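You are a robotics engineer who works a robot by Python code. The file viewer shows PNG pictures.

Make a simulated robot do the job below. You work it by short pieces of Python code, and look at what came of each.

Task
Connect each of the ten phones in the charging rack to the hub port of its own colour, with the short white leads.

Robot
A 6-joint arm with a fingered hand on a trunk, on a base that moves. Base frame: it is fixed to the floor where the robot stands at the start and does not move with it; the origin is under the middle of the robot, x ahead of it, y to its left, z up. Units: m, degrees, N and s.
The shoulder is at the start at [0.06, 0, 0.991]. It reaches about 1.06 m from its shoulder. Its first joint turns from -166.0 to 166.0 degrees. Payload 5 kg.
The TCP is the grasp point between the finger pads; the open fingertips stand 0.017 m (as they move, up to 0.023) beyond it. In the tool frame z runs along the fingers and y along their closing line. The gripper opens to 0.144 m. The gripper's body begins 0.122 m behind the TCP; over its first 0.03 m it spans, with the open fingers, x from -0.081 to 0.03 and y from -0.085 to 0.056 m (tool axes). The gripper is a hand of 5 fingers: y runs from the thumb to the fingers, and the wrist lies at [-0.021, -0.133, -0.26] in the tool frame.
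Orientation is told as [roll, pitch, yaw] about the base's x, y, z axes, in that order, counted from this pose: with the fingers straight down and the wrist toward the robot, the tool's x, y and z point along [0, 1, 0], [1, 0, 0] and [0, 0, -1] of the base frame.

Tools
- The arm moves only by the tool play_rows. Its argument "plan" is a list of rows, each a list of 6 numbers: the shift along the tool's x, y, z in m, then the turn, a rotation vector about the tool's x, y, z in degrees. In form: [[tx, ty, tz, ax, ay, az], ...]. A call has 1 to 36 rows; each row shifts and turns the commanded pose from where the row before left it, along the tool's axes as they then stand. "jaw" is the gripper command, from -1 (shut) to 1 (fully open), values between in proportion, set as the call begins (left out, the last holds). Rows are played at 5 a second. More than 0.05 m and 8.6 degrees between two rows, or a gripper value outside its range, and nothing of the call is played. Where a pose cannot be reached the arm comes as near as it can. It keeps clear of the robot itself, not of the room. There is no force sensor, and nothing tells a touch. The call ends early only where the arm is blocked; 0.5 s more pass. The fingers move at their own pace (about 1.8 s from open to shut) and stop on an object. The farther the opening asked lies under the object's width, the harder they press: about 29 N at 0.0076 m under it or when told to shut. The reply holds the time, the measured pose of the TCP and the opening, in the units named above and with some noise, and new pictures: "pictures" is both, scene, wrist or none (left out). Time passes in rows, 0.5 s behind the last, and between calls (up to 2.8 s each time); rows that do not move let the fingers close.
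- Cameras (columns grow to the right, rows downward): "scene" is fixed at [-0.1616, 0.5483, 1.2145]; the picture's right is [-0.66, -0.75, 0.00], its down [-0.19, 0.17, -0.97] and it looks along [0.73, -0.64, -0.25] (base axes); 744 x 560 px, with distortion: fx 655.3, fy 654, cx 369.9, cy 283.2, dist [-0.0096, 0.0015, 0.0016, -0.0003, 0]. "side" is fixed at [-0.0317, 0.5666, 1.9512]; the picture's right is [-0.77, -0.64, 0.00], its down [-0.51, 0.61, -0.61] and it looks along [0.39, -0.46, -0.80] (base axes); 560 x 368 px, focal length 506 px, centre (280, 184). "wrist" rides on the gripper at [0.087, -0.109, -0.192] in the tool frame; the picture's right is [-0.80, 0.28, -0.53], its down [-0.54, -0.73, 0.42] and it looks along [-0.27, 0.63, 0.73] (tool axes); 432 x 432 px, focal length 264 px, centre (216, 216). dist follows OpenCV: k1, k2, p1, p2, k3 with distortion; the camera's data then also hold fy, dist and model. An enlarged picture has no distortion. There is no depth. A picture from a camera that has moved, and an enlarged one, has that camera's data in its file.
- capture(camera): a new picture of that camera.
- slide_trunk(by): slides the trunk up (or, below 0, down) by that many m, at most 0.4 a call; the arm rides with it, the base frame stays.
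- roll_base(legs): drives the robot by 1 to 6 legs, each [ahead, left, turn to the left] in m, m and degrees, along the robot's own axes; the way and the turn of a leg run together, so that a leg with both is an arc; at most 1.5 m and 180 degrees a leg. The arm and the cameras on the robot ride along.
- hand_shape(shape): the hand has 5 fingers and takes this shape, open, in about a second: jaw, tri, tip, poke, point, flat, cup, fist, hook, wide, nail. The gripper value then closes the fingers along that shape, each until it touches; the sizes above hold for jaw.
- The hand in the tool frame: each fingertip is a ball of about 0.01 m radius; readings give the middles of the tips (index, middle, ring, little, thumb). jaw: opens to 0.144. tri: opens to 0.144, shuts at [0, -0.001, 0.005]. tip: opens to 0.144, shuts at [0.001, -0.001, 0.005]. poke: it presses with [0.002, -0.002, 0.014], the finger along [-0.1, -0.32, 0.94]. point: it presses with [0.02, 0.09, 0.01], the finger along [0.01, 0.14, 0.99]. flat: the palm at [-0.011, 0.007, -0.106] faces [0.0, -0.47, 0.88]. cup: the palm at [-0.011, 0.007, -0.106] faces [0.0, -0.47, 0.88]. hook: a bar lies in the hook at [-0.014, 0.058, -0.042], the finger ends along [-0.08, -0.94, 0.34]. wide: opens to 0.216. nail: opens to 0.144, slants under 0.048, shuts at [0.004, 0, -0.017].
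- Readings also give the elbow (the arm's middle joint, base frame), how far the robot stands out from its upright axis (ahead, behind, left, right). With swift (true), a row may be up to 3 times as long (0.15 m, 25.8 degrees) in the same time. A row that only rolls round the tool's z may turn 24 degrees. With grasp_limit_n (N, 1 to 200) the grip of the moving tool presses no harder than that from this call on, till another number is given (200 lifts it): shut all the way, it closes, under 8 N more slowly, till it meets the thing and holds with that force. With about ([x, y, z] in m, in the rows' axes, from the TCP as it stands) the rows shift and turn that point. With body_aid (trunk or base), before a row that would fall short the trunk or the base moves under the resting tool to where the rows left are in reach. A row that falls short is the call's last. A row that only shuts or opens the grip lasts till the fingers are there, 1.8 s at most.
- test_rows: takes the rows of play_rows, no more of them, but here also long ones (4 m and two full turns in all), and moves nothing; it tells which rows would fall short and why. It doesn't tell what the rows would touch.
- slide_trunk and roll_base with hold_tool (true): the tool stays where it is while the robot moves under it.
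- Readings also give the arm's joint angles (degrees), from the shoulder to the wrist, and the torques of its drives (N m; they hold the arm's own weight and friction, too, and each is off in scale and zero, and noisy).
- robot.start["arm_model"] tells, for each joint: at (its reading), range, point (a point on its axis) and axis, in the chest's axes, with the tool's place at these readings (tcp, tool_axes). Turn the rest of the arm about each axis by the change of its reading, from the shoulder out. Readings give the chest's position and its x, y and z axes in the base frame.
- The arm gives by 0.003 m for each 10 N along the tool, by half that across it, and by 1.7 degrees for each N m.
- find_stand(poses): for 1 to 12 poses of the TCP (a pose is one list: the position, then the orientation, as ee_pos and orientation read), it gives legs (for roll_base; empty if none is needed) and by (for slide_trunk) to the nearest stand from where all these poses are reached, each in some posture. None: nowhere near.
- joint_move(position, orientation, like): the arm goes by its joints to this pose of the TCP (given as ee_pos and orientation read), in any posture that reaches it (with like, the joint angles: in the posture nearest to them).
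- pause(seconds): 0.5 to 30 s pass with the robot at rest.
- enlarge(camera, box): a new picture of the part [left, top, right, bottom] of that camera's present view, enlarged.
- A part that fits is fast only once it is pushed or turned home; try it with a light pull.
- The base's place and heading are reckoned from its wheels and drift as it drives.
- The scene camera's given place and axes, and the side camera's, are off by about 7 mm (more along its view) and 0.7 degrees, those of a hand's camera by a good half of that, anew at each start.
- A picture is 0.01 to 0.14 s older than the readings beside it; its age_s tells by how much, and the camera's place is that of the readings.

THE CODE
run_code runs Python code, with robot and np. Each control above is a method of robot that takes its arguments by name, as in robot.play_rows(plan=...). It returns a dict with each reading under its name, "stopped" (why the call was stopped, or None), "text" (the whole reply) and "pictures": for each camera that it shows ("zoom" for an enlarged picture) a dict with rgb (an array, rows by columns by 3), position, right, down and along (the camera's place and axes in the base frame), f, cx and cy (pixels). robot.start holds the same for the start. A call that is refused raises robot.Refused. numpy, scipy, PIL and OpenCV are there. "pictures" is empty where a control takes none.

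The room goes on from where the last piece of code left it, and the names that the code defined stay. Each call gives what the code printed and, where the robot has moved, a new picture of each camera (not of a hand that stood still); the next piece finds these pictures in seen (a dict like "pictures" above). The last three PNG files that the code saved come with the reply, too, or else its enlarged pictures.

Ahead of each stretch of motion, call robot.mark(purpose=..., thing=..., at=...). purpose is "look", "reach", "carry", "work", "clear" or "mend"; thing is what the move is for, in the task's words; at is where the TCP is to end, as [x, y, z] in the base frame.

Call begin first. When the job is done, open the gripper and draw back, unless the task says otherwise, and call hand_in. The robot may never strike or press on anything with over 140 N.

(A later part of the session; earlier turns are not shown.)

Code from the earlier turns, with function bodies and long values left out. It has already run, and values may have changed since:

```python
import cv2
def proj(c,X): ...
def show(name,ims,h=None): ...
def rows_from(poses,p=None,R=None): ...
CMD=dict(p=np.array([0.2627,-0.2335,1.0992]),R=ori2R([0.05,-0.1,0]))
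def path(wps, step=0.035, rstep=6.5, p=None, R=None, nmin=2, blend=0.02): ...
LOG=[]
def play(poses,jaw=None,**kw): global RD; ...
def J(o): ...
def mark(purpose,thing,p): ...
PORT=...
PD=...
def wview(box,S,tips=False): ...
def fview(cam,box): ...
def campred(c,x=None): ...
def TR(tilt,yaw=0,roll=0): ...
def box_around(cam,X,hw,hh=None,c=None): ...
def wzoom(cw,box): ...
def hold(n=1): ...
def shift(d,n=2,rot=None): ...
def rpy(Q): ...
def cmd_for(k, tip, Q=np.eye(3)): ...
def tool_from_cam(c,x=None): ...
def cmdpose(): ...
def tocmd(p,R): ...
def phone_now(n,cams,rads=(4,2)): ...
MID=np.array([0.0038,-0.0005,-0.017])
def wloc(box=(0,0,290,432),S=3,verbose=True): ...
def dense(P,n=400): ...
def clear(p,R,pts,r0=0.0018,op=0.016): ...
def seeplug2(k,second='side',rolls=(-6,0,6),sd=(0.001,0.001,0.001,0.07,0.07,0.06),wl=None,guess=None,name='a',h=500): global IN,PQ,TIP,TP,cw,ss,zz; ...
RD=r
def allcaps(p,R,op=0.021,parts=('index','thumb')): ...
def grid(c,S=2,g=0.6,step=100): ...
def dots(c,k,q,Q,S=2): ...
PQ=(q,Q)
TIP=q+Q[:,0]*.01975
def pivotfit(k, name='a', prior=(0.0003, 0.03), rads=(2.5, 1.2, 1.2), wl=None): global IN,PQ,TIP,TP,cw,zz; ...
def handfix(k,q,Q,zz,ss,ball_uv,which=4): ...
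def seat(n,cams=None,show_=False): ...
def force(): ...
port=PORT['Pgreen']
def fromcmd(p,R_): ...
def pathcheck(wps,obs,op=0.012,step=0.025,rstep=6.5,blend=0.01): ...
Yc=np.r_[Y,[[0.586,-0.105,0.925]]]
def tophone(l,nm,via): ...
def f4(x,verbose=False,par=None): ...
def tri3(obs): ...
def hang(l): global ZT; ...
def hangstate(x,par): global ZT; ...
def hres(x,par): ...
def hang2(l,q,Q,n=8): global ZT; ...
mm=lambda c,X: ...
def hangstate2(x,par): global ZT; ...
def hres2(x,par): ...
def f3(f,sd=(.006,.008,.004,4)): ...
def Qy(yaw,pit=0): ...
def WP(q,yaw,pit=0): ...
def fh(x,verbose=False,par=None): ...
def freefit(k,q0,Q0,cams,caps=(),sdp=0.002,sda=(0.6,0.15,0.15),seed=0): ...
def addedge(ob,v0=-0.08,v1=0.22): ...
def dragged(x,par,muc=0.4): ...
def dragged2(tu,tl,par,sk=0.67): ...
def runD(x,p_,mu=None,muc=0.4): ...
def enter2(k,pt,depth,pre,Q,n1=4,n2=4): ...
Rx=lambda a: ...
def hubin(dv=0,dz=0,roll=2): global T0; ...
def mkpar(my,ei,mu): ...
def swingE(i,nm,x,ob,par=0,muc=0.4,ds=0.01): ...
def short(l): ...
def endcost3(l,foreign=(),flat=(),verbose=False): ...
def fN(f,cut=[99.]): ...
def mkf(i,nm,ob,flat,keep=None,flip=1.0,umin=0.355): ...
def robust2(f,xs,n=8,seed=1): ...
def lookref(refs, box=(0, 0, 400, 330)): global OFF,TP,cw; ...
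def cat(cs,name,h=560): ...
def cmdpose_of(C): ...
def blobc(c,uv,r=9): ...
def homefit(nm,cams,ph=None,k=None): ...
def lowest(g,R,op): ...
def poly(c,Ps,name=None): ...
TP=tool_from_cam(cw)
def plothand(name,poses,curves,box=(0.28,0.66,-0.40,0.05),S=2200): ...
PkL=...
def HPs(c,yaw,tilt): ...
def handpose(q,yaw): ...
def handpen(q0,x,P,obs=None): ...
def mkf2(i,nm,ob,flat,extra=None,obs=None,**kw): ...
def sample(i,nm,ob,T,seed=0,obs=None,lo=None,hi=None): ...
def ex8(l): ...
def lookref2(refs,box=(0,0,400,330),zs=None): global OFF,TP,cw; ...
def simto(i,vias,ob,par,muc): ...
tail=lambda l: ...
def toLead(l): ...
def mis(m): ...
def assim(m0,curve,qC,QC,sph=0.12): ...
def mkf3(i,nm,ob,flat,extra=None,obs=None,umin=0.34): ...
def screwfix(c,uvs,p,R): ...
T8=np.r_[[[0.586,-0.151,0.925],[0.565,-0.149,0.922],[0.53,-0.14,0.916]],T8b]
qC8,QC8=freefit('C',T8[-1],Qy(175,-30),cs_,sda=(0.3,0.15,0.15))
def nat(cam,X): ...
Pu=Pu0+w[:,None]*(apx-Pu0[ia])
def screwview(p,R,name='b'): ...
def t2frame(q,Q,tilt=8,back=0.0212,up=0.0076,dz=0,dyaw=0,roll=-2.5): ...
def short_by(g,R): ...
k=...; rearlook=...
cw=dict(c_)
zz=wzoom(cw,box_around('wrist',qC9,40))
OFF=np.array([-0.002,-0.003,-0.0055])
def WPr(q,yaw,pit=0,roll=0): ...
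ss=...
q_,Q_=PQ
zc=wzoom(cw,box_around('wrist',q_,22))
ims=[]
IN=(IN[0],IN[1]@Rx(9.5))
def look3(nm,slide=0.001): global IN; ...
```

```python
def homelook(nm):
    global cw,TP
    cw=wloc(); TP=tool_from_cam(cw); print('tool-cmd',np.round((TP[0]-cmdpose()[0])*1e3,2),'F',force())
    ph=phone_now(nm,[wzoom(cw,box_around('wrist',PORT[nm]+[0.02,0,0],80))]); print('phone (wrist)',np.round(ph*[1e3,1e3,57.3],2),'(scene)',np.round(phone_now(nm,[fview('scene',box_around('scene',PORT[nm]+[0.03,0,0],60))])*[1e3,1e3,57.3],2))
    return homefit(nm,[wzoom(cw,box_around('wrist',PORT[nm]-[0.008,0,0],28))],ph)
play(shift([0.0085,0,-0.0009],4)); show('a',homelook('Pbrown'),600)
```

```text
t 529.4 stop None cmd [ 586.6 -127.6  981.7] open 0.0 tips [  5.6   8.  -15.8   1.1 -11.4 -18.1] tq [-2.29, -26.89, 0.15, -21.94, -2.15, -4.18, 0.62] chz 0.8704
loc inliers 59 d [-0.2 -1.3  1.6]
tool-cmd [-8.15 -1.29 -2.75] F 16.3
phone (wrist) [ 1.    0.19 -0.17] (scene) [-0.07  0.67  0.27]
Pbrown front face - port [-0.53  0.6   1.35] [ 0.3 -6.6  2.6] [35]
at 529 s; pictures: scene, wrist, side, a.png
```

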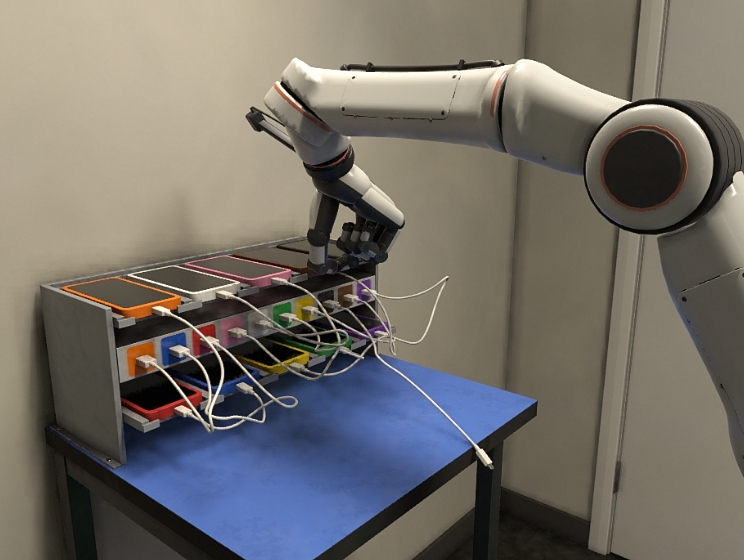

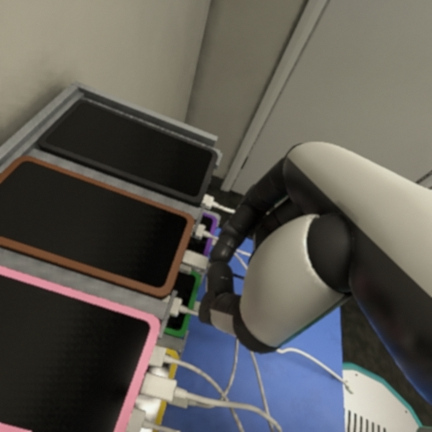

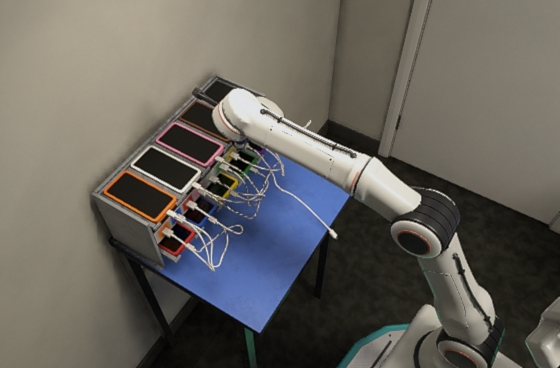

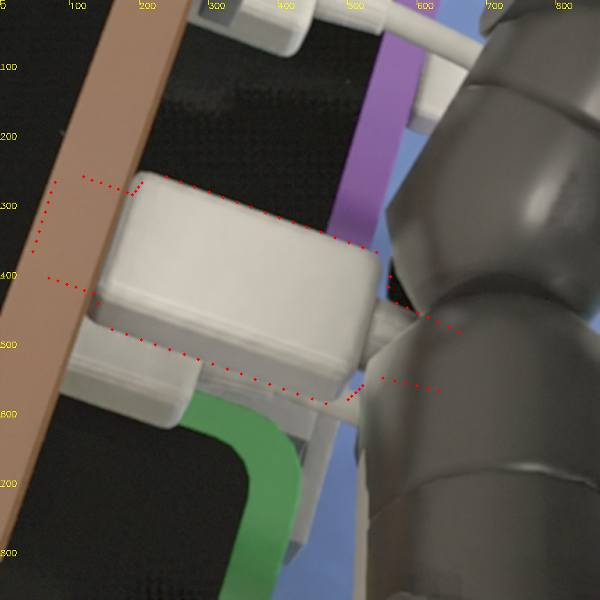

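```python
play(shift([0.0017,0,-0.0002],2)); ia=homelook('Pbrown'); F1=force()
play(shift([-0.0112,0,0.0018],3)); ib=homelook('Pbrown'); show('a',ia+ib,600)
```

```text
t 529.9 stop None cmd [ 588.4 -127.6  981.5] open 0.0 tips [  5.6   8.  -15.8   1.1 -11.4 -18.1] tq [-3.2, -25.79, -0.14, -22.45, -2.18, -5.0, 0.73] chz 0.8704
loc inliers 58 d [-0.4 -1.4  1.7]
tool-cmd [-9.74 -1.49 -2.46] F 20.5
phone (wrist) [ 1.01  0.15 -0.14] (scene) [-0.05  0.64  0.29]
Pbrown front face - port [-0.41  0.62  1.42] [-0.8 -6.2  2.8] [38]
t 531.1 stop None cmd [ 577.1 -127.7  983.3] open 0.0 tips [  5.    6.6 -15.4   3.4 -11.  -17.9] tq [1.04, -28.34, 0.26, -18.74, -2.57, -1.16, -0.12] chz 0.8699
loc inliers 80 d [-1.9  1.4  0.6]
tool-cmd [-3.12 -1.15 -3.68] F -0.5
phone (wrist) [-0.06  1.04 -0.34] (scene) [-1.18  1.19  0.05]
Pbrown front face - port [0.3  0.04 0.46] [-0.4 -0.1  0.5] [39]
at 531 s; pictures: scene, wrist, side, a.png
```

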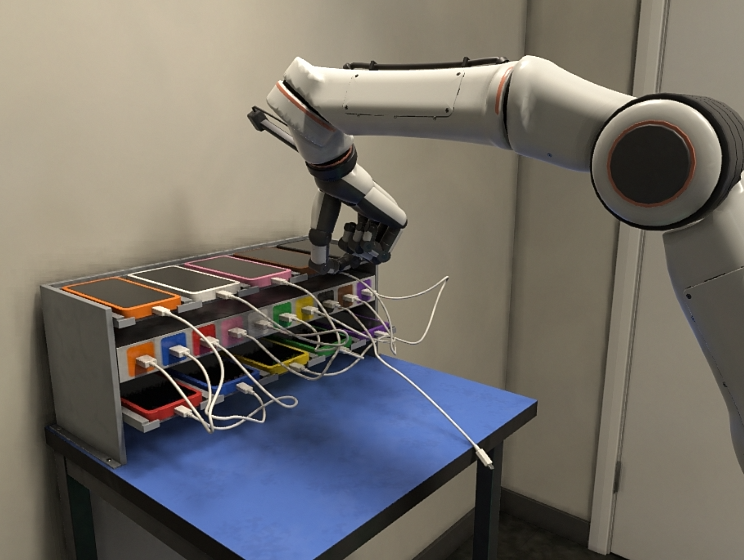

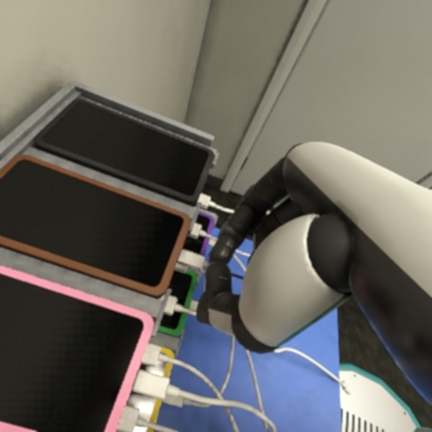

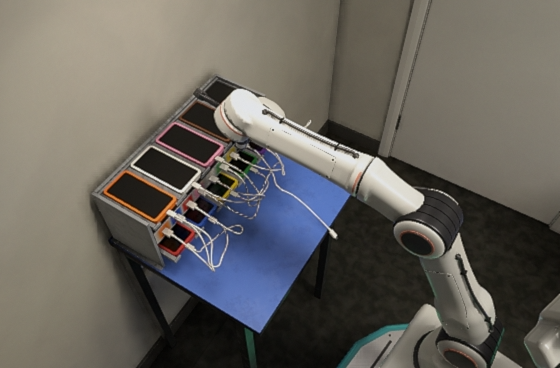

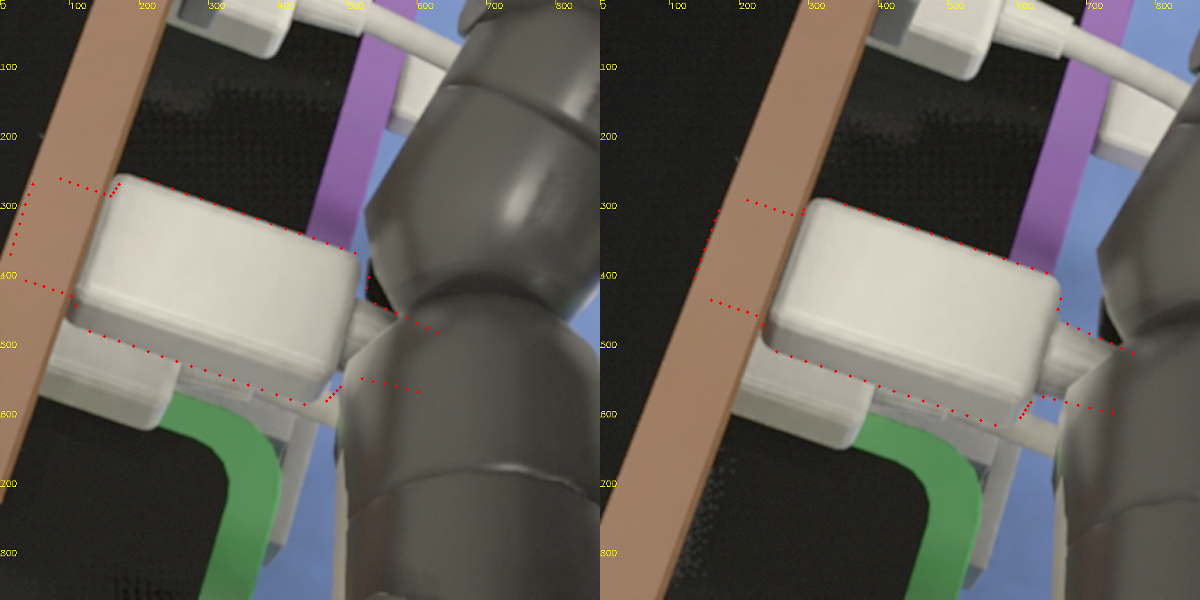

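```python
cs_=[fview('scene',box_around('scene',qC8,32)),fview('side',box_around('side',qC8,20))]
qC8,QC8=freefit('C',qC8,QC8,cs_,sdp=0.0015,sda=(0.2,0.08,0.08))
cS_=fview('scene',(290,240,470,390)); cD_=fview('side',(225,110,325,200))
show('a',[dots(c,'C',qC8,QC8) for c in cs_],450); show('b',[grid(cS_)],1000); show('c',[grid(cD_)],736)
```

```text
free [ 298.4 -110.   787.2] [-17.   34.  170.3] 76.4
at 531 s; pictures: a.png, b.png, c.png
```

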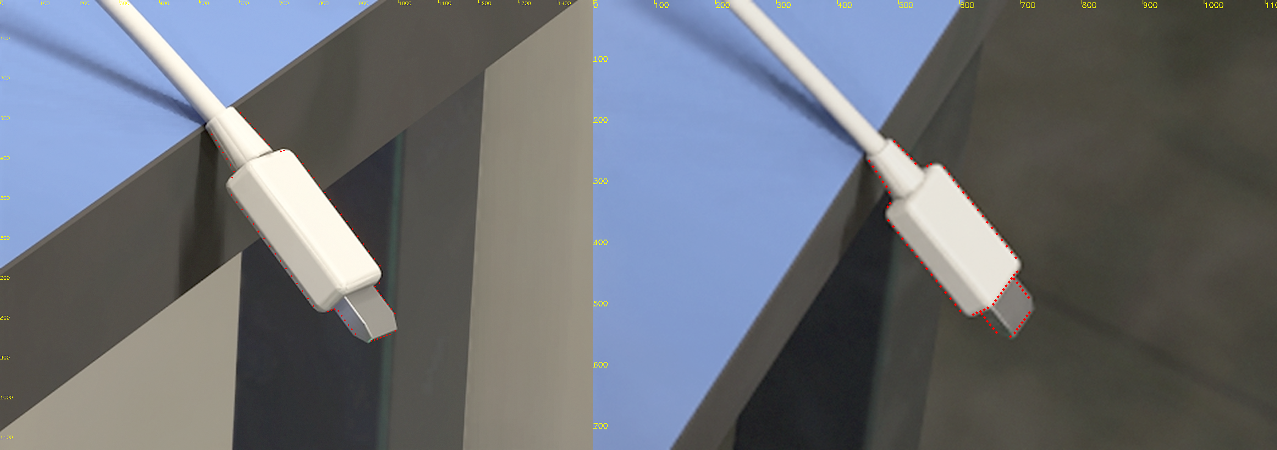

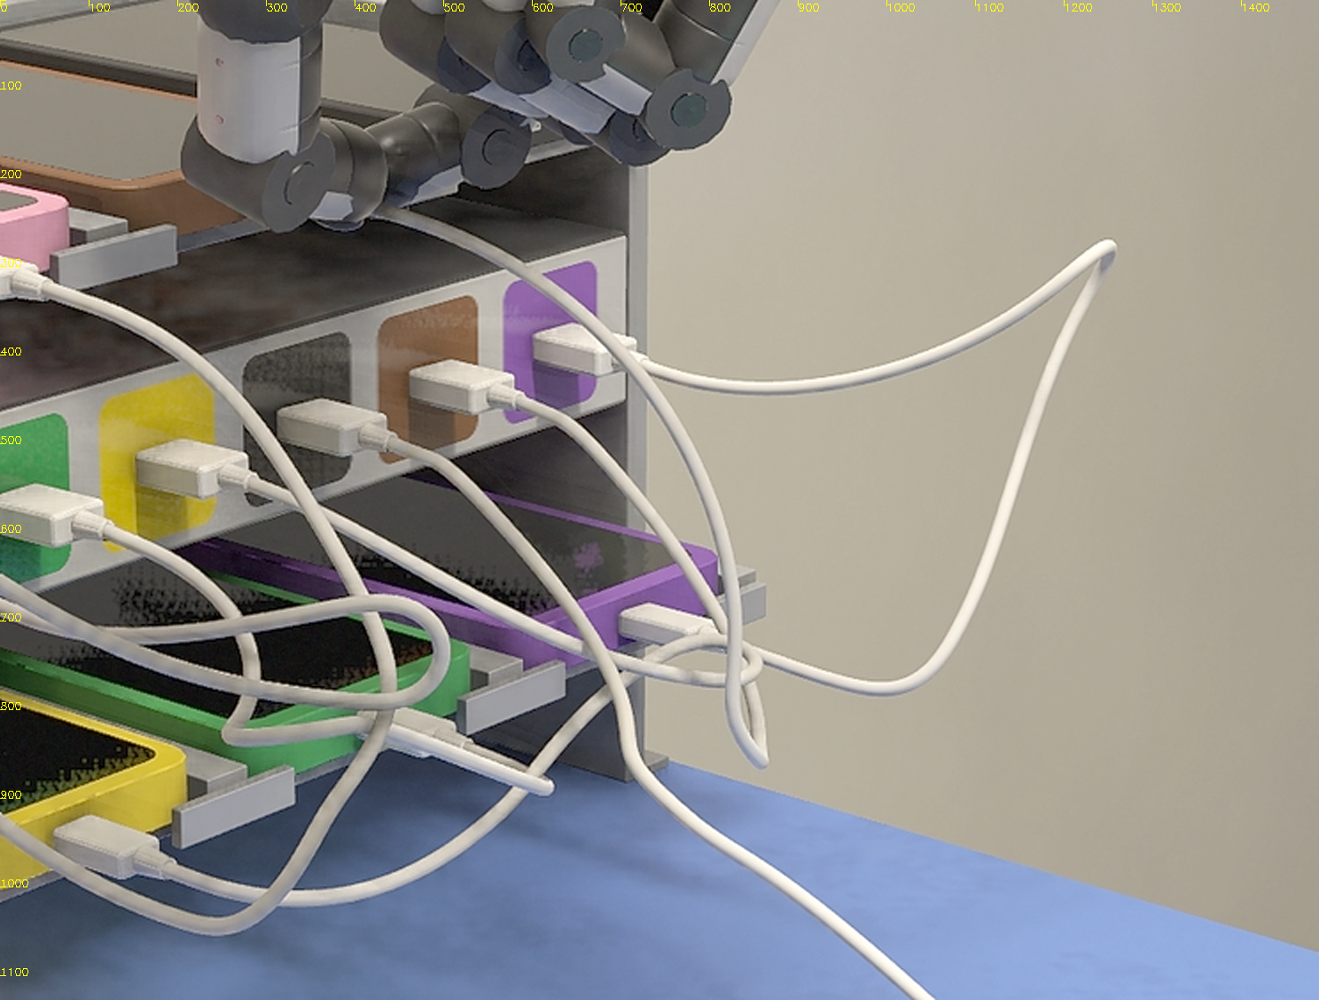

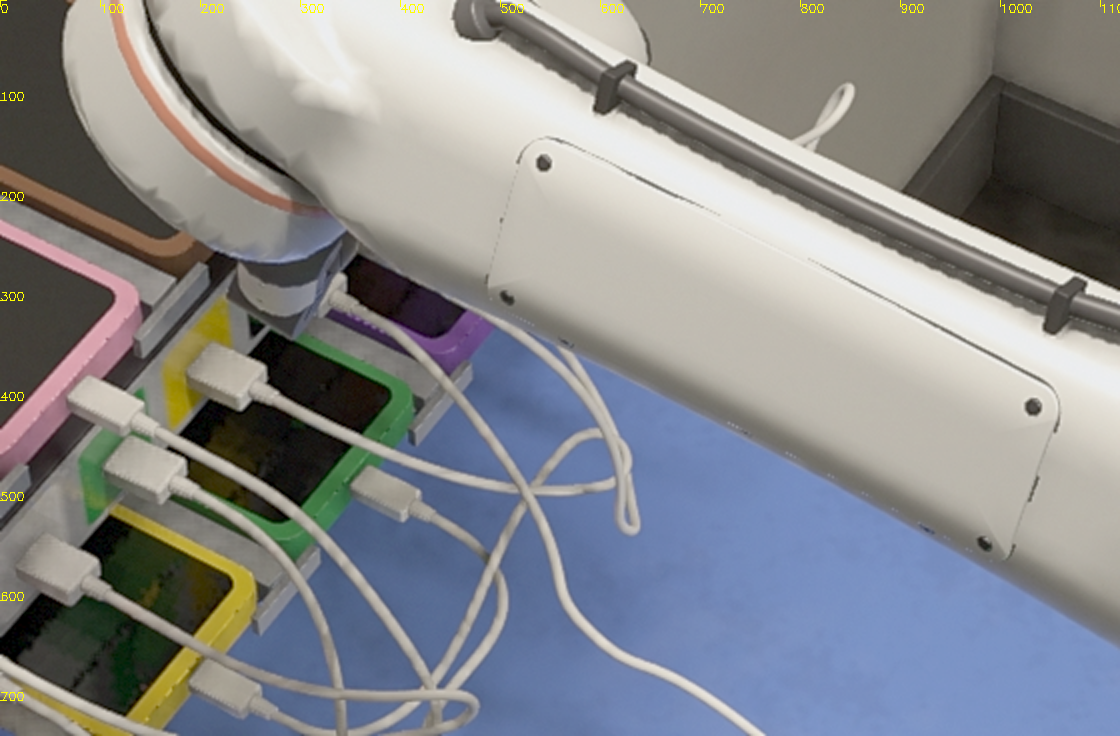

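```python
BL=np.array([(0.577,-0.13,0.986),(0.54,-0.128,0.978),(0.505,-0.13,0.955),(0.482,-0.135,0.925),(0.475,-0.145,0.89),(0.475,-0.162,0.866),(0.49,-0.172,0.88),(0.53,-0.19,0.90),(0.586,-0.197,0.925)])
show('b',[poly(cS_,[dense(BL,40)])],700)
OFFr=np.array([-0.0002,-0.0027,-0.007]); p0,R0=cmdpose(); up1=(p0+[-0.009,0,0.022],R0)
wps=[up1,HPs((0.51,-0.125,1.02),32,10),HPs((0.42,-0.115,0.975),92,0),HPs((0.335,-0.11,0.885),152,-12)]
for tl,dy,rl in ((14,0,-2.5),(14,-2,-2.5),(16,0,-2.5),(16,0,-5),(13,-2,0)):
    g,R=t2frame(qC8,QC8,tl,0.023,0.008,dyaw=dy,roll=rl); g2,R2=t2frame(qC8,QC8,tl,0.023,0.008,dyaw=dy+2,roll=rl)
    print(tl,dy,rl,short_by(g,R),short_by(g-R[:,2]*0.016,R),short_by(g-R[:,2]*0.04,R),'margin',short_by(g2,R2),short_by(g2-R[:,2]*0.016,R2),np.round((g+R@MID)*1e3,1),{k_:v for k_,v in lowest(g,R,0.012).items() if v<30})
```

```text
14 0 -2.5 0 0 0 margin 0 0 [ 312.8 -112.4  806.7] {'index': -1.1, 'thumb': -1.7, 'middle': 25.1}
14 -2 -2.5 0 0 0 margin 0 0 [ 312.8 -112.4  806.7] {'index': -0.8, 'thumb': -1.9, 'middle': 25.3}
16 0 -2.5 0 0 0 margin 0 0 [ 312.8 -112.4  806.7] {'index': -1.1, 'thumb': -1.8, 'middle': 24.6}
16 0 -5 0 0 0 margin 0 0 [ 312.8 -112.4  806.7] {'index': -0.5, 'thumb': -2.4, 'middle': 25.0}
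13 -2 0 0 0 0 margin 0 0 [ 312.8 -112.4  806.7] {'index': -1.4, 'thumb': -1.2, 'middle': 25.1}
at 531 s; pictures: scene, wrist, side, b.png
```

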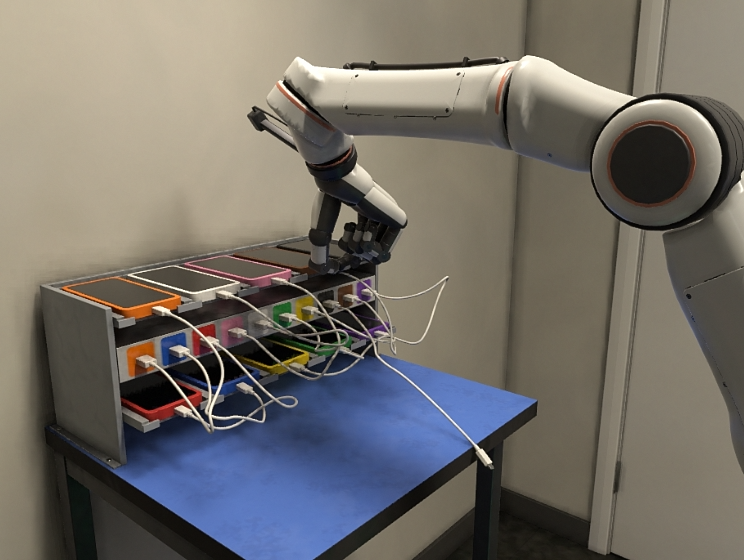

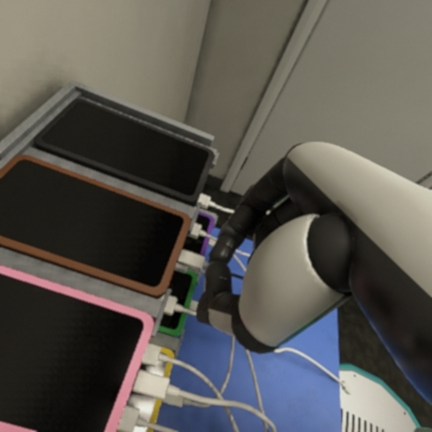

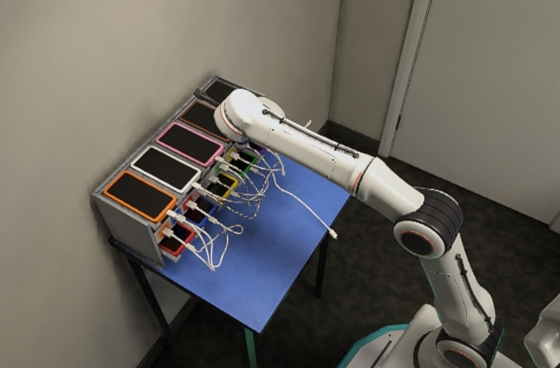

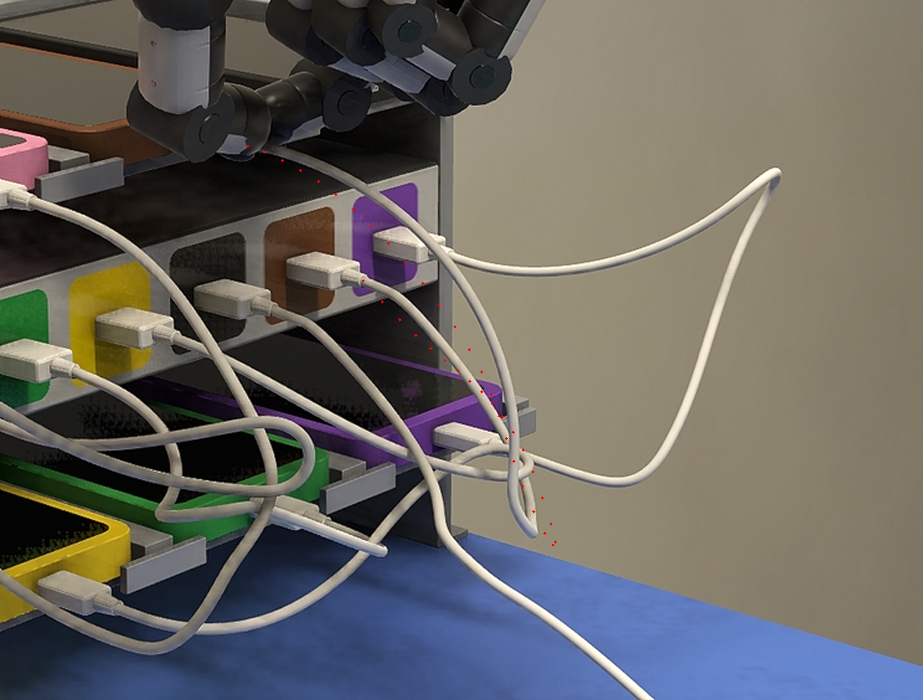

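```python
g,R=t2frame(qC8,QC8,14,0.023,0.008,dyaw=0,roll=-2.5); pre=(g-R[:,2]*0.016-OFFr,R)
wps=wps[:4]+[(g-R[:,2]*0.04-OFFr,R),pre]
pp=path([tocmd(*w) for w in wps],step=0.04,rstep=11,blend=0.015)
obs=np.r_[dense(BL),dense(Pu),dense(PkL),dense(Yc),dense(T8)]
cl=[min(clear(*[a+b for a,b in zip(fromcmd(*P_),(OFF,0))],obs,op=0.012).values()) for P_ in pp]; print(cl)
t=robot.test_rows(plan=rows_from(pp))['text'][:100]; print(t)
if t.startswith('every') and min(cl)>5:
    mark('clear','lead 9',tocmd(*up1)[0])
    play(hold(2)+path([tocmd(*up1)],nmin=2),jaw=J(0.012))
    mark('reach','lead 8, phone plug',tocmd(*pre)[0])
    play(path([tocmd(*w) for w in wps[1:]],step=0.04,rstep=11,blend=0.015),swift=True); print(RD['joint angles'])
    k='C'; q,Q=qC8,QC8
    rearlook(); seat('Pbrown')
```

```text
[12.9, 21.0, 24.9, 29.1, 33.3, 33.8, 33.8, 36.6, 39.6, 46.7, 55.5, 60.5, 63.9, 60.8, 50.9, 43.3, 39.6, 30.5, 16.4]
every row is in reach
fingertips at the last pose, as now bent (base frame): [[0.315, -0.059, 0.823]
t 533.0 stop None cmd [ 568.1 -127.7 1005.3] open 0.0127 tips [  3.4  16.8 -16.    3.6 -17.  -18.9] tq [0.61, -26.57, 0.12, -18.47, -2.49, -1.26, -0.16] chz 0.8699
t 537.1 stop None cmd [ 316.9 -109.8  814.1] open 0.0127 tips [  3.4  16.8 -16.    3.6 -17.  -18.9] tq [0.87, -16.12, 0.09, -15.39, 1.88, 1.65, 0.15] chz 0.8706
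[30.8, -0.9, 0.0, 120.5, 20.5, 87.4, -171.9]
reading-cmd [-2.5591 -4.3464 -4.936 ]
[667.0845 316.1867] 169.8955065527113
[1049.5101  126.1165] 191.4286251220558
Pbrown front face - port [ 0.64 -0.28  0.05] [ 3.5  2.2 -0.2] phone [-0.74  0.62 -0.16] [63, 62]
at 537 s; pictures: scene, wrist, side, b.png, a.png
```

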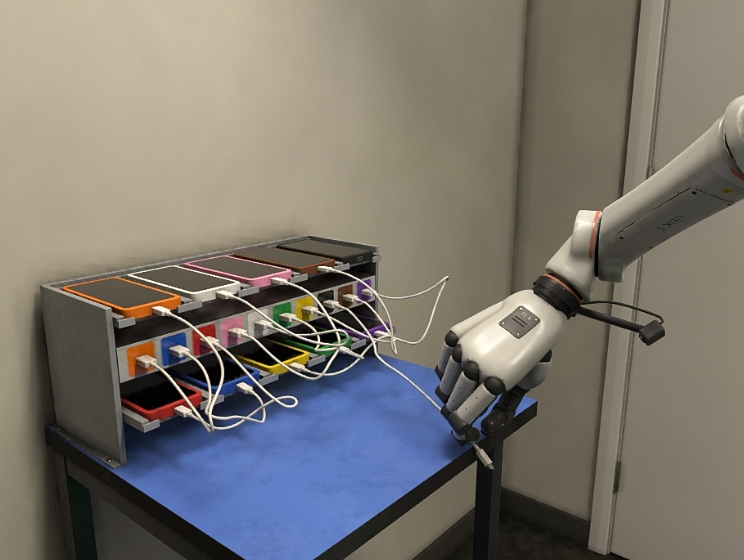

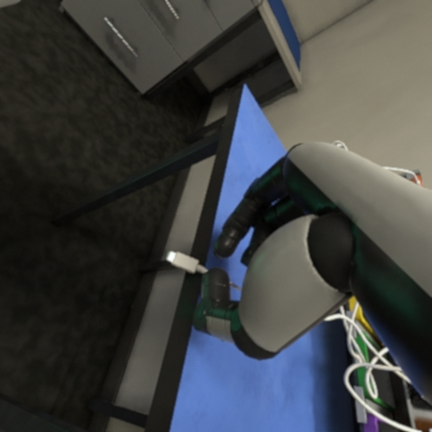

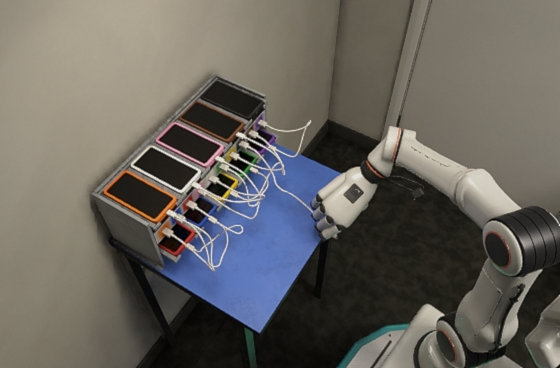

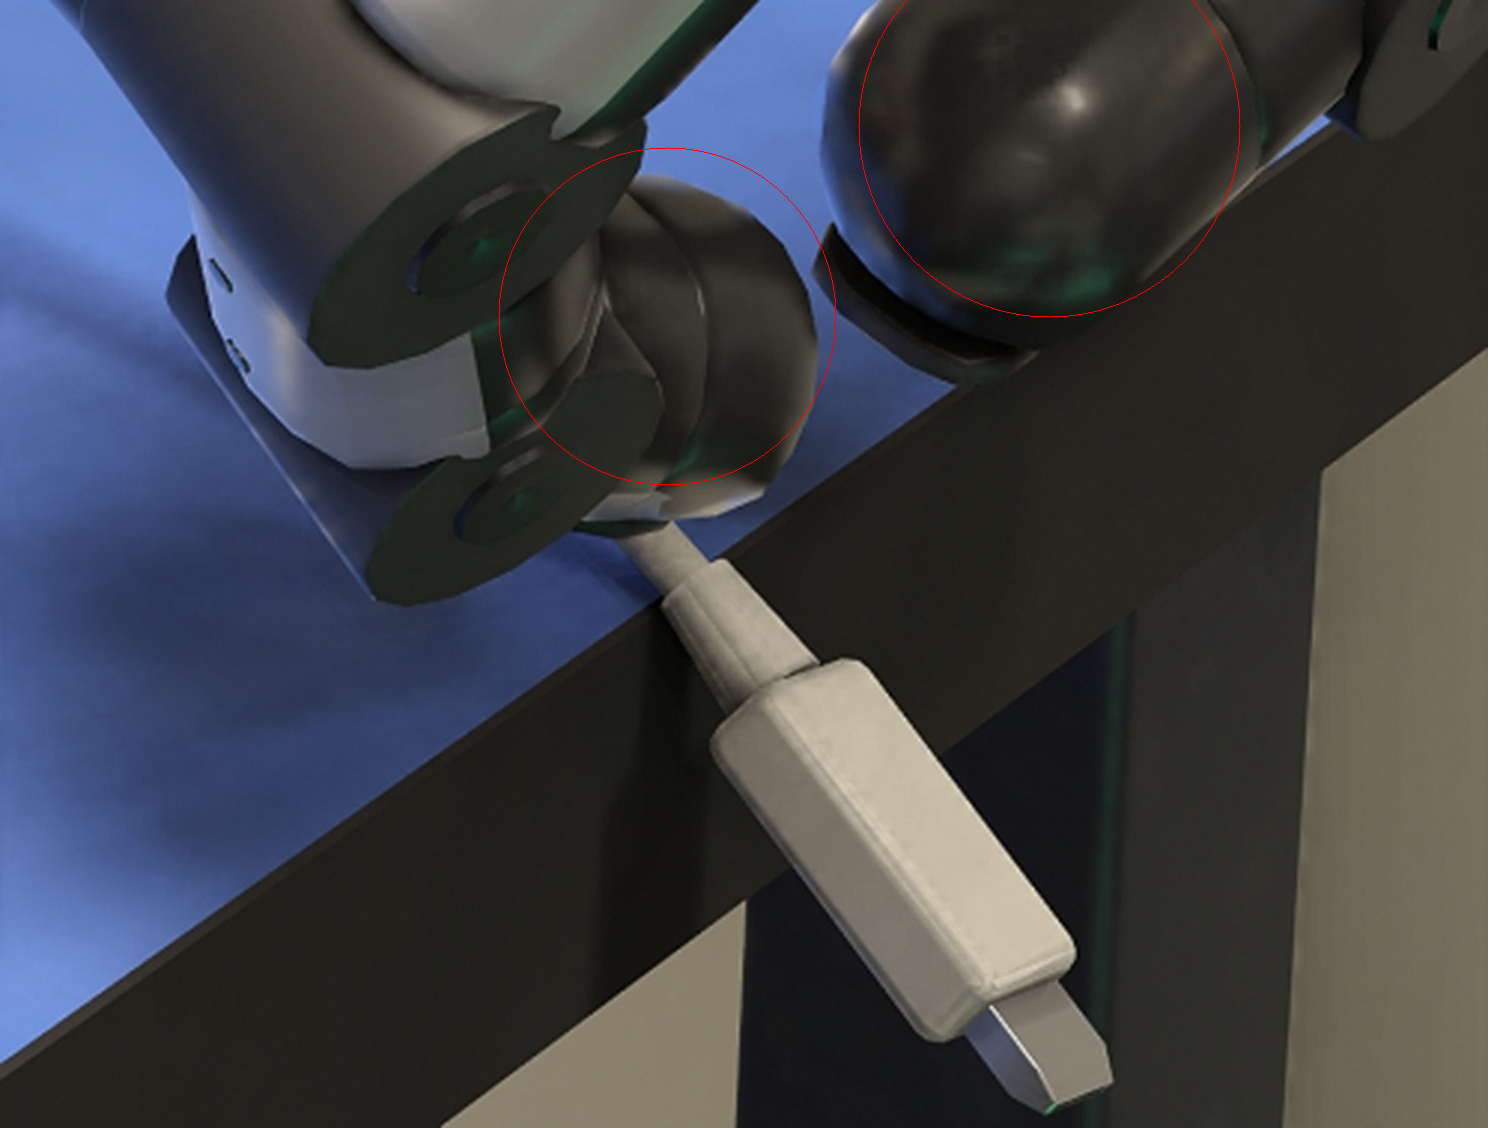

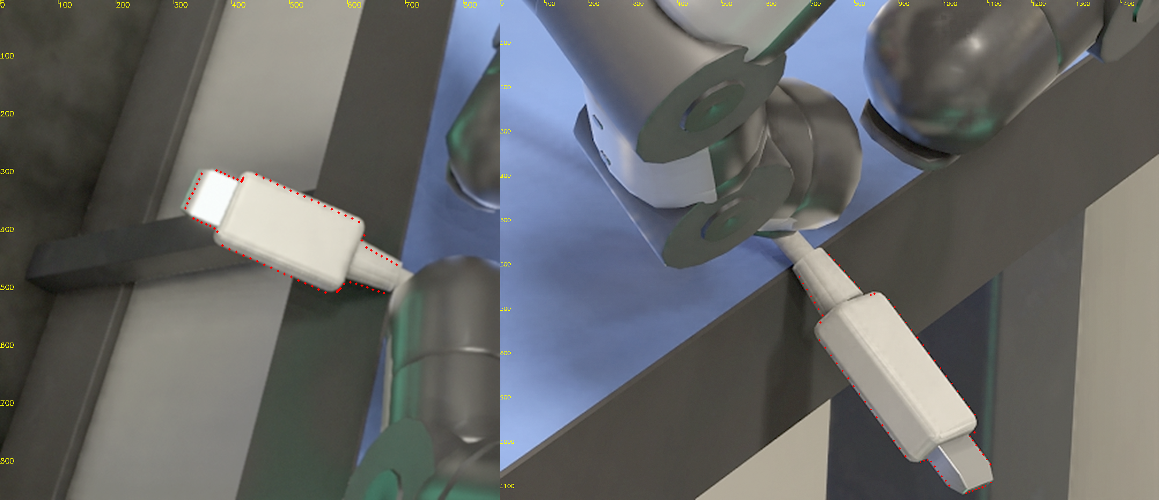

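```python
a1,_,_=handfix(k,q,Q,zz,ss,np.array((1012,152))/2,4)
a2,_,_=handfix(k,q,Q,zz,ss,np.array((650,346))/2,0)
OFFr=(a1+a2)/2-cmdpose()[0]; print(OFFr*1e3)
t=tocmd(g-OFFr-[0,0,0.0002],R); ps=path([t],nmin=4); tt=robot.test_rows(plan=rows_from(ps))['text'][:120]; print(tt)
if tt.startswith('every') and np.linalg.norm(a1-a2)<0.001 and np.linalg.norm(OFFr-[-0.0002,-0.0027,-0.007])<0.002:
    mark('reach','lead 8, phone plug',t[0]); play(ps)
    zz=wview((130,210,270,330),4); ss=fview('scene',box_around('scene',q+[0.01,0,0.012],36))
    play(hold(2),jaw=-1,grasp_limit_n=10)
    zz2=wview((130,210,270,330),4); ss2=fview('scene',box_around('scene',q+[0.01,0,0.012],36))
    show('a',[zz,ss],560); show('b',[zz2,ss2],560)
```

```text
hand - reading [ 2.35  1.05 -2.06] res 0.69 [-3.1 -0.1] hand - cmd [-0.21 -3.3  -7.  ]
hand - reading [ 2.63  1.22 -2.38] res 0.7 [-13.1   0.3] hand - cmd [ 0.07 -3.13 -7.31]
[-0.0728 -3.2127 -7.1555]
every row is in reach
fingertips at the last pose, as now bent (base frame): [[0.322, -0.049, 0.81], [0.319, -0.073, 0.8
t 538.2 stop None cmd [ 322.3 -109.5  799. ] open 0.0128 tips [  3.4  16.8 -16.    3.6 -17.  -18.9] tq [0.45, -17.07, 0.23, -15.74, 1.9, 1.83, 0.1] chz 0.8706
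t 540.3 stop None cmd [ 322.3 -109.5  799. ] open 0.0 tips [  5.4   8.1 -15.5   2.9  -9.9 -17.9] tq [1.43, -14.88, 0.13, -15.0, 1.61, 1.52, 0.13] chz 0.8707
at 540 s; pictures: scene, wrist, side, a.png, b.png
```

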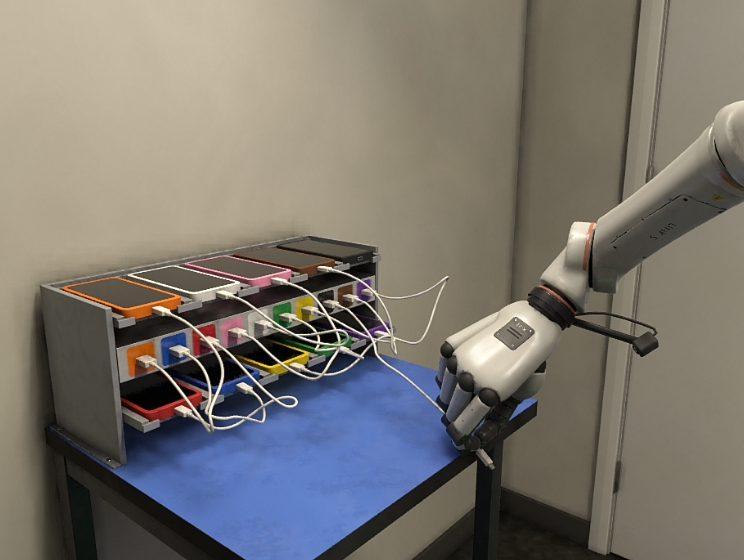

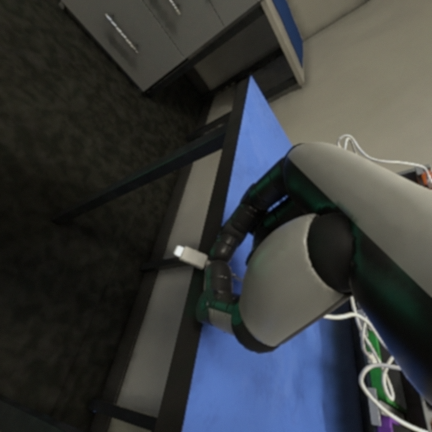

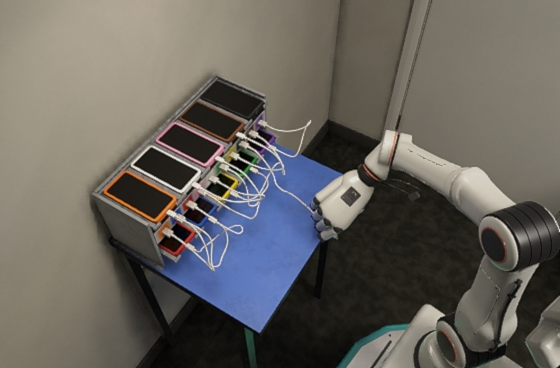

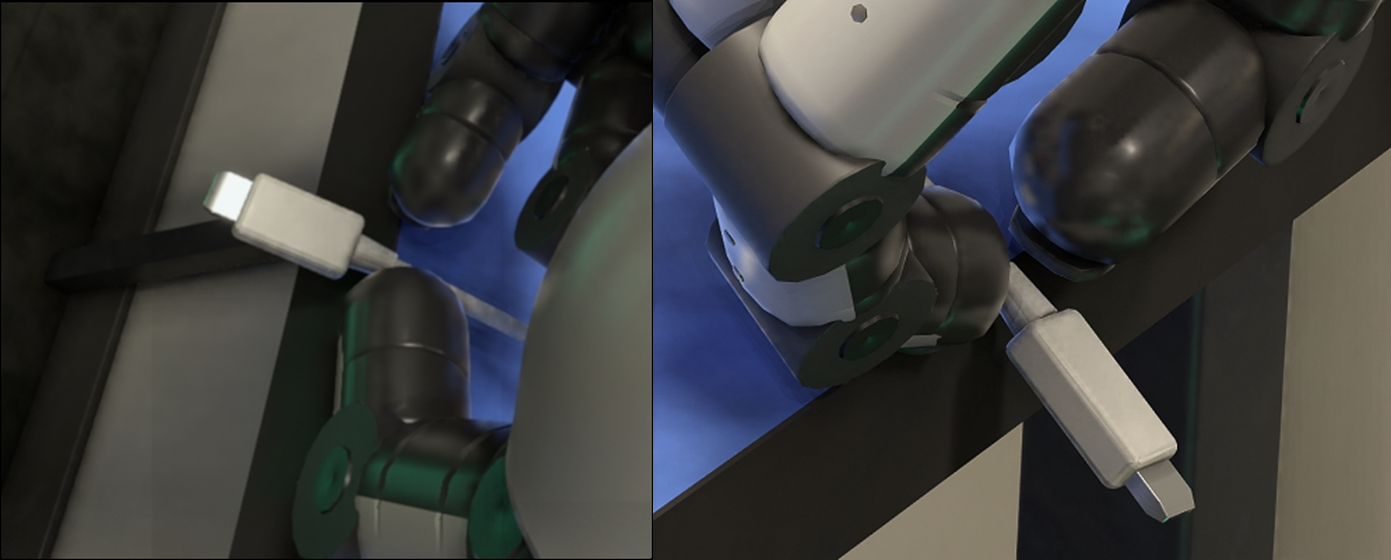

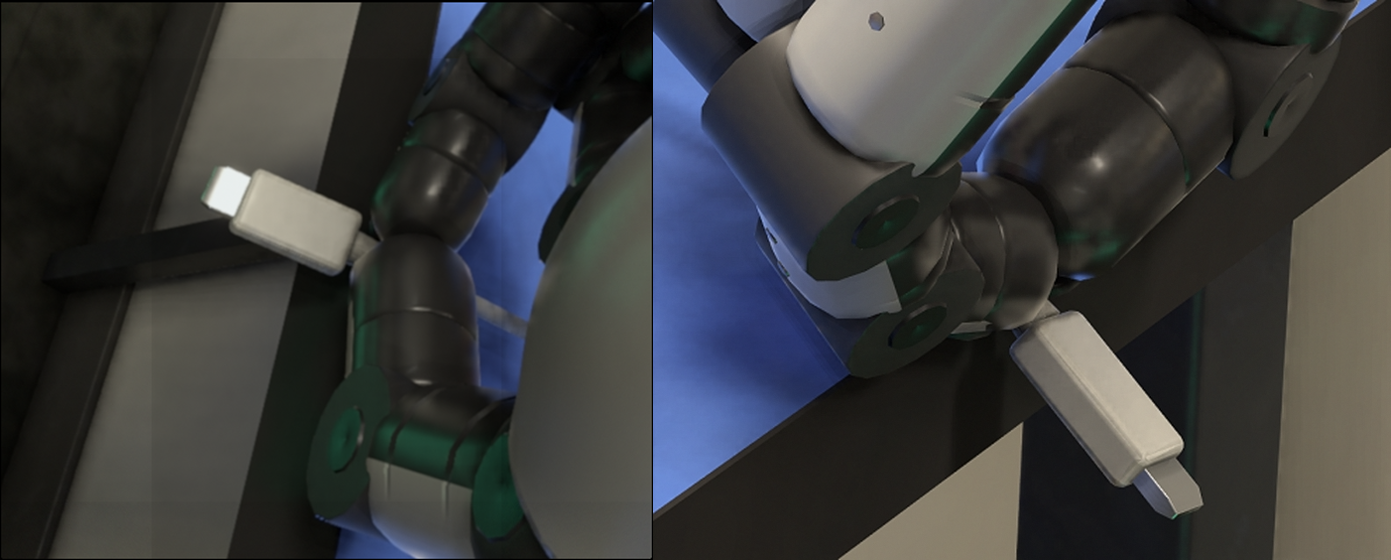

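```python
print(RD['fingertips'],LOG[-2][1]['fingertips'])
ph_,Rh=cmdpose(); ph_=ph_+OFFr
c_=wview((140,190,290,340),3); cw=dict(c_); l_=campred(c_); pr_,Rr_=tool_from_cam(l_); cw.update(p=l_['p']+(ph_-pr_),R=l_['R'])
zz=wzoom(cw,box_around('wrist',qC8,40)); ss=fview('scene',box_around('scene',qC8,32))
q,Q=freefit('C',qC8,QC8,[ss,zz],allcaps(ph_,Rh,0.0),sdp=0.001,sda=(0.15,0.08,0.08)); IN=(Rh.T@(q-ph_),Rh.T@Q); print(IN[0]*1e3,rpy(TR(15)@IN[1]))
show('a',[dots(c,'C',q,Q) for c in (ss,zz)],500)
OFF=np.array([-0.003,-0.0025,-0.0052]); p0,R0=cmdpose()
wps=[(p0+[0.004,0,0.026],R0),WPr((0.345,-0.12,0.885),135,-12,-10),WPr((0.405,-0.16,0.965),82,0,-5),WPr((0.525,-0.228,1.0),22,0,0)]
pp=pathcheck(wps,{'br':dense(BL),'pu':dense(Pu),'pink':dense(PkL),'ye':dense(Yc)},op=0.0,step=0.024,rstep=8,blend=0.015)
print(len(pp), robot.test_rows(plan=rows_from(pp))['text'][:200])
```

```text
[[0.0054, 0.0081, -0.0155], [-0.0117, -0.0038, -0.08], [-0.0356, -0.0086, -0.0902], [-0.0522, -0.0091, -0.0985], [0.0029, -0.0099, -0.0179]] [[0.0034, 0.0168, -0.016], [-0.012, -0.0043, -0.0673], [-0.0349, -0.0108, -0.08], [-0.0511, -0.0109, -0.0877], [0.0036, -0.017, -0.0189]]
free [ 298.1 -110.   787.4] [-17.6  32.4 172.1] 57.3
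[24.291  -0.8959 -4.1403] [-16.1  -2.6   1.4]
[ 318 -113  802] 171 br lit 106 | pu lit 175 | pink lit 115 | ye lit 109 rack 194.5 cam [ 152 -206  950]
[ 320 -114  813] 171 br lit 104 | pu lit 174 | pink lit 113 | ye lit 105 rack 193.7 cam [ 155 -207  961]
[ 324 -116  824] 167 br lit 94 | pu lit 168 | pink lit 110 | ye lit 95 rack 187.5 cam [ 158 -198  978]
[ 330 -120  832] 161 br lit 82 | pu lit 158 | pink rin 107 | ye lit 82 rack 179.3 cam [ 165 -186  995]
[ 336 -124  842] 155 br lit 70 | pu lit 149 | pink rin 100 | ye lit 69 rack 171.9 cam [ 175 -174 1014]
[ 342 -128  852] 149 br lit 60 | pu lit 137 | pink rin 95 | ye lit 57 rack 163.2 cam [ 188 -162 1034]
[ 349 -133  863] 142 br lit 54 | pu lit 124 | pink ind 90 | ye lit 49 rack 155.8 cam [ 205 -149 1056]
[ 356 -138  875] 134 br rin 51 | pu lit 107 | pink ind 83 | ye lit 45 rack 150.5 cam [ 226 -138 1077]
[ 363 -145  887] 125 br rin 50 | pu lit 89 | pink ind 85 | ye rin 45 rack 142.2 cam [ 241 -131 1095]
[ 370 -152  900] 116 br ind 50 | pu lit 72 | pink ind 93 | ye mid 48 rack 139.1 cam [ 257 -126 1111]
[ 376 -160  913] 107 br ind 44 | pu lit 59 | pink ind 106 | ye ind 51 rack 137.3 cam [ 274 -124 1128]
[ 383 -168  926] 98 br ind 49 | pu lit 53 | pink ind 122 | ye ind 53 rack 137.0 cam [ 293 -123 1145]
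[ 389 -176  939] 88 br ind 61 | pu lit 54 | pink ind 139 | ye ind 60 rack 132.4 cam [ 314 -124 1162]
[ 397 -183  951] 79 br ind 74 | pu rin 50 | pink ind 155 | ye ind 69 rack 127.6 cam [ 336 -128 1177]
[ 411 -191  958] 70 br ind 80 | pu mid 45 | pink ind 163 | ye ind 74 rack 120.1 cam [ 361 -129 1185]
[ 425 -199  963] 61 br ind 84 | pu mid 36 | pink thu 167 | ye ind 76 rack 107.2 cam [ 389 -132 1191]
[ 440 -206  968] 52 br ind 87 | pu mid 31 | pink thu 169 | ye ind 79 rack 97.3 cam [ 415 -137 1197]
[ 453 -213  972] 44 br thu 89 | pu mid 30 | pink thu 167 | ye ind 85 rack 89.7 cam [ 440 -143 1202]
[ 465 -219  976] 37 br thu 90 | pu ind 31 | pink thu 165 | ye thu 88 rack 84.4 cam [ 462 -149 1207]
[ 475 -224  980] 31 br thu 91 | pu ind 32 | pink thu 164 | ye thu 93 rack 80.7 cam [ 482 -157 1211]
[ 485 -229  983] 25 br thu 91 | pu ind 34 | pink thu 165 | ye thu 98 rack 78.8 cam [ 500 -164 1215]
[ 492 -233  986] 21 br thu 90 | pu ind 36 | pink thu 165 | ye thu 102 rack 77.6 cam [ 514 -170 1217]
[ 498 -236  988] 17 br thu 90 | pu ind 38 | pink thu 166 | ye thu 106 rack 76.0 cam [ 525 -175 1220]
23 every row is in reach
fingertips at the last pose, as now bent (base frame): [[0.535, -0.172, 1.007], [0.51, -0.191, 1.067], [0.486, -0.201, 1.072], [0.471, -0.209, 1.076], [0.524, -0.158, 1.013]]
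at 540 s; pictures: scene, wrist, side, a.png
```

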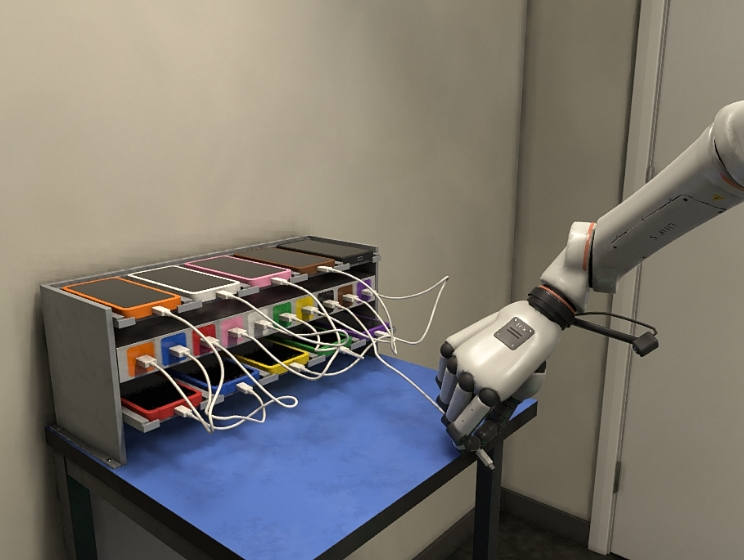

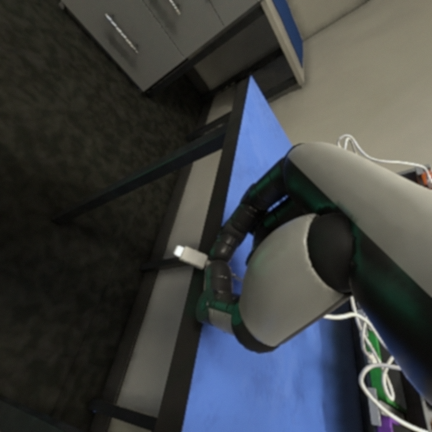

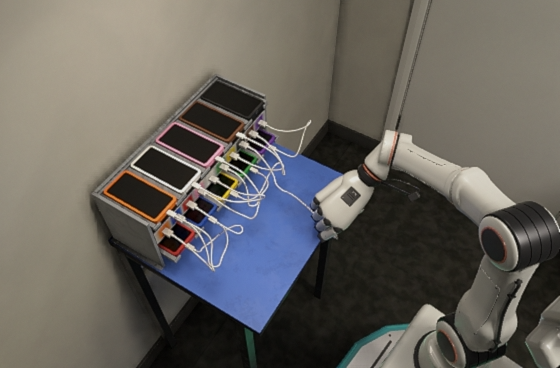

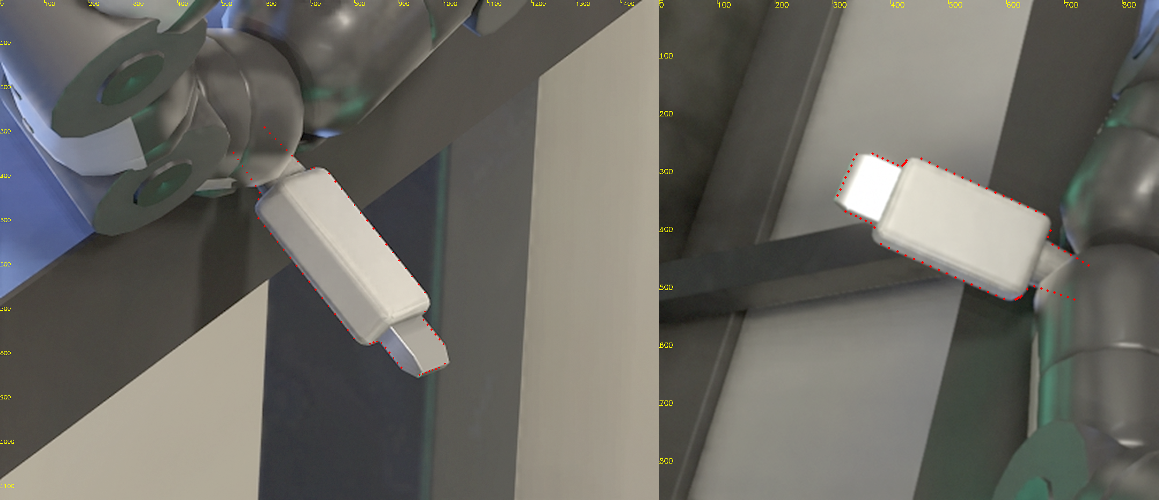

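```python
IN=(IN[0]+[0.0005,0,0],IN[1]@Rx(4))
wps=[(p0+[0.004,0,0.026],R0),WPr((0.345,-0.12,0.885),135,-12,-8),WPr((0.405,-0.16,0.965),82,0,-4),WPr((0.525,-0.226,1.0),22,0,0)]
pp=path([tocmd(*w) for w in wps],step=0.024,rstep=8,blend=0.015)
t=robot.test_rows(plan=rows_from(pp))['text'][:100]; print(t)
if t.startswith('every'):
    mark('carry','lead 8 to the black phone',tocmd(*wps[-1])[0])
    play(pp,swift=True)
    seeplug2(k,'scene',wl=wloc((0,0,380,330)),sd=(0.0012,0.0012,0.002,0.14,0.13,0.09))
```

```text
every row is in reach
fingertips at the last pose, as now bent (base frame): [[0.533, -0.17, 1.007],
t 546.0 stop None cmd [ 505.7 -230.7  996. ] open 0.0 tips [  5.3   7.4 -14.9   2.9  -9.9 -17.9] tq [1.58, -25.86, -0.12, -19.84, -1.03, -1.38, -0.09] chz 0.8706
loc inliers 69 d [-1.2 -0.7  0.2]
   [ 522.42 -225.33  997.06] [ 6.8 -0.5 23.3] 32.7 -0.38
   [ 522.44 -225.32  997.09] [ 7.1 -0.5 23.2] 32.5 -0.29
   [ 522.31 -225.27  997.08] [ 7.4 -0.6 23.2] 31.4 -0.5
  ref [ 522.42 -225.31  997.08] [ 7.  -0.7 23.6] du -0.38 n [69, 79] med 0.21 sd [0.05 0.02 0.02 0.16 0.09 0.11]
in hand [24.01 -0.23 -1.59] [-5.3 -2.3  3. ] tip [ 538.36 -218.35  997.28] tool-cmd [-5.33 -1.59 -5.67]
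balls in plug frame [-21.6  -7.3   8.2] [-23.7   9.9  12.2]
at 546 s; pictures: scene, wrist, side, a.png
```

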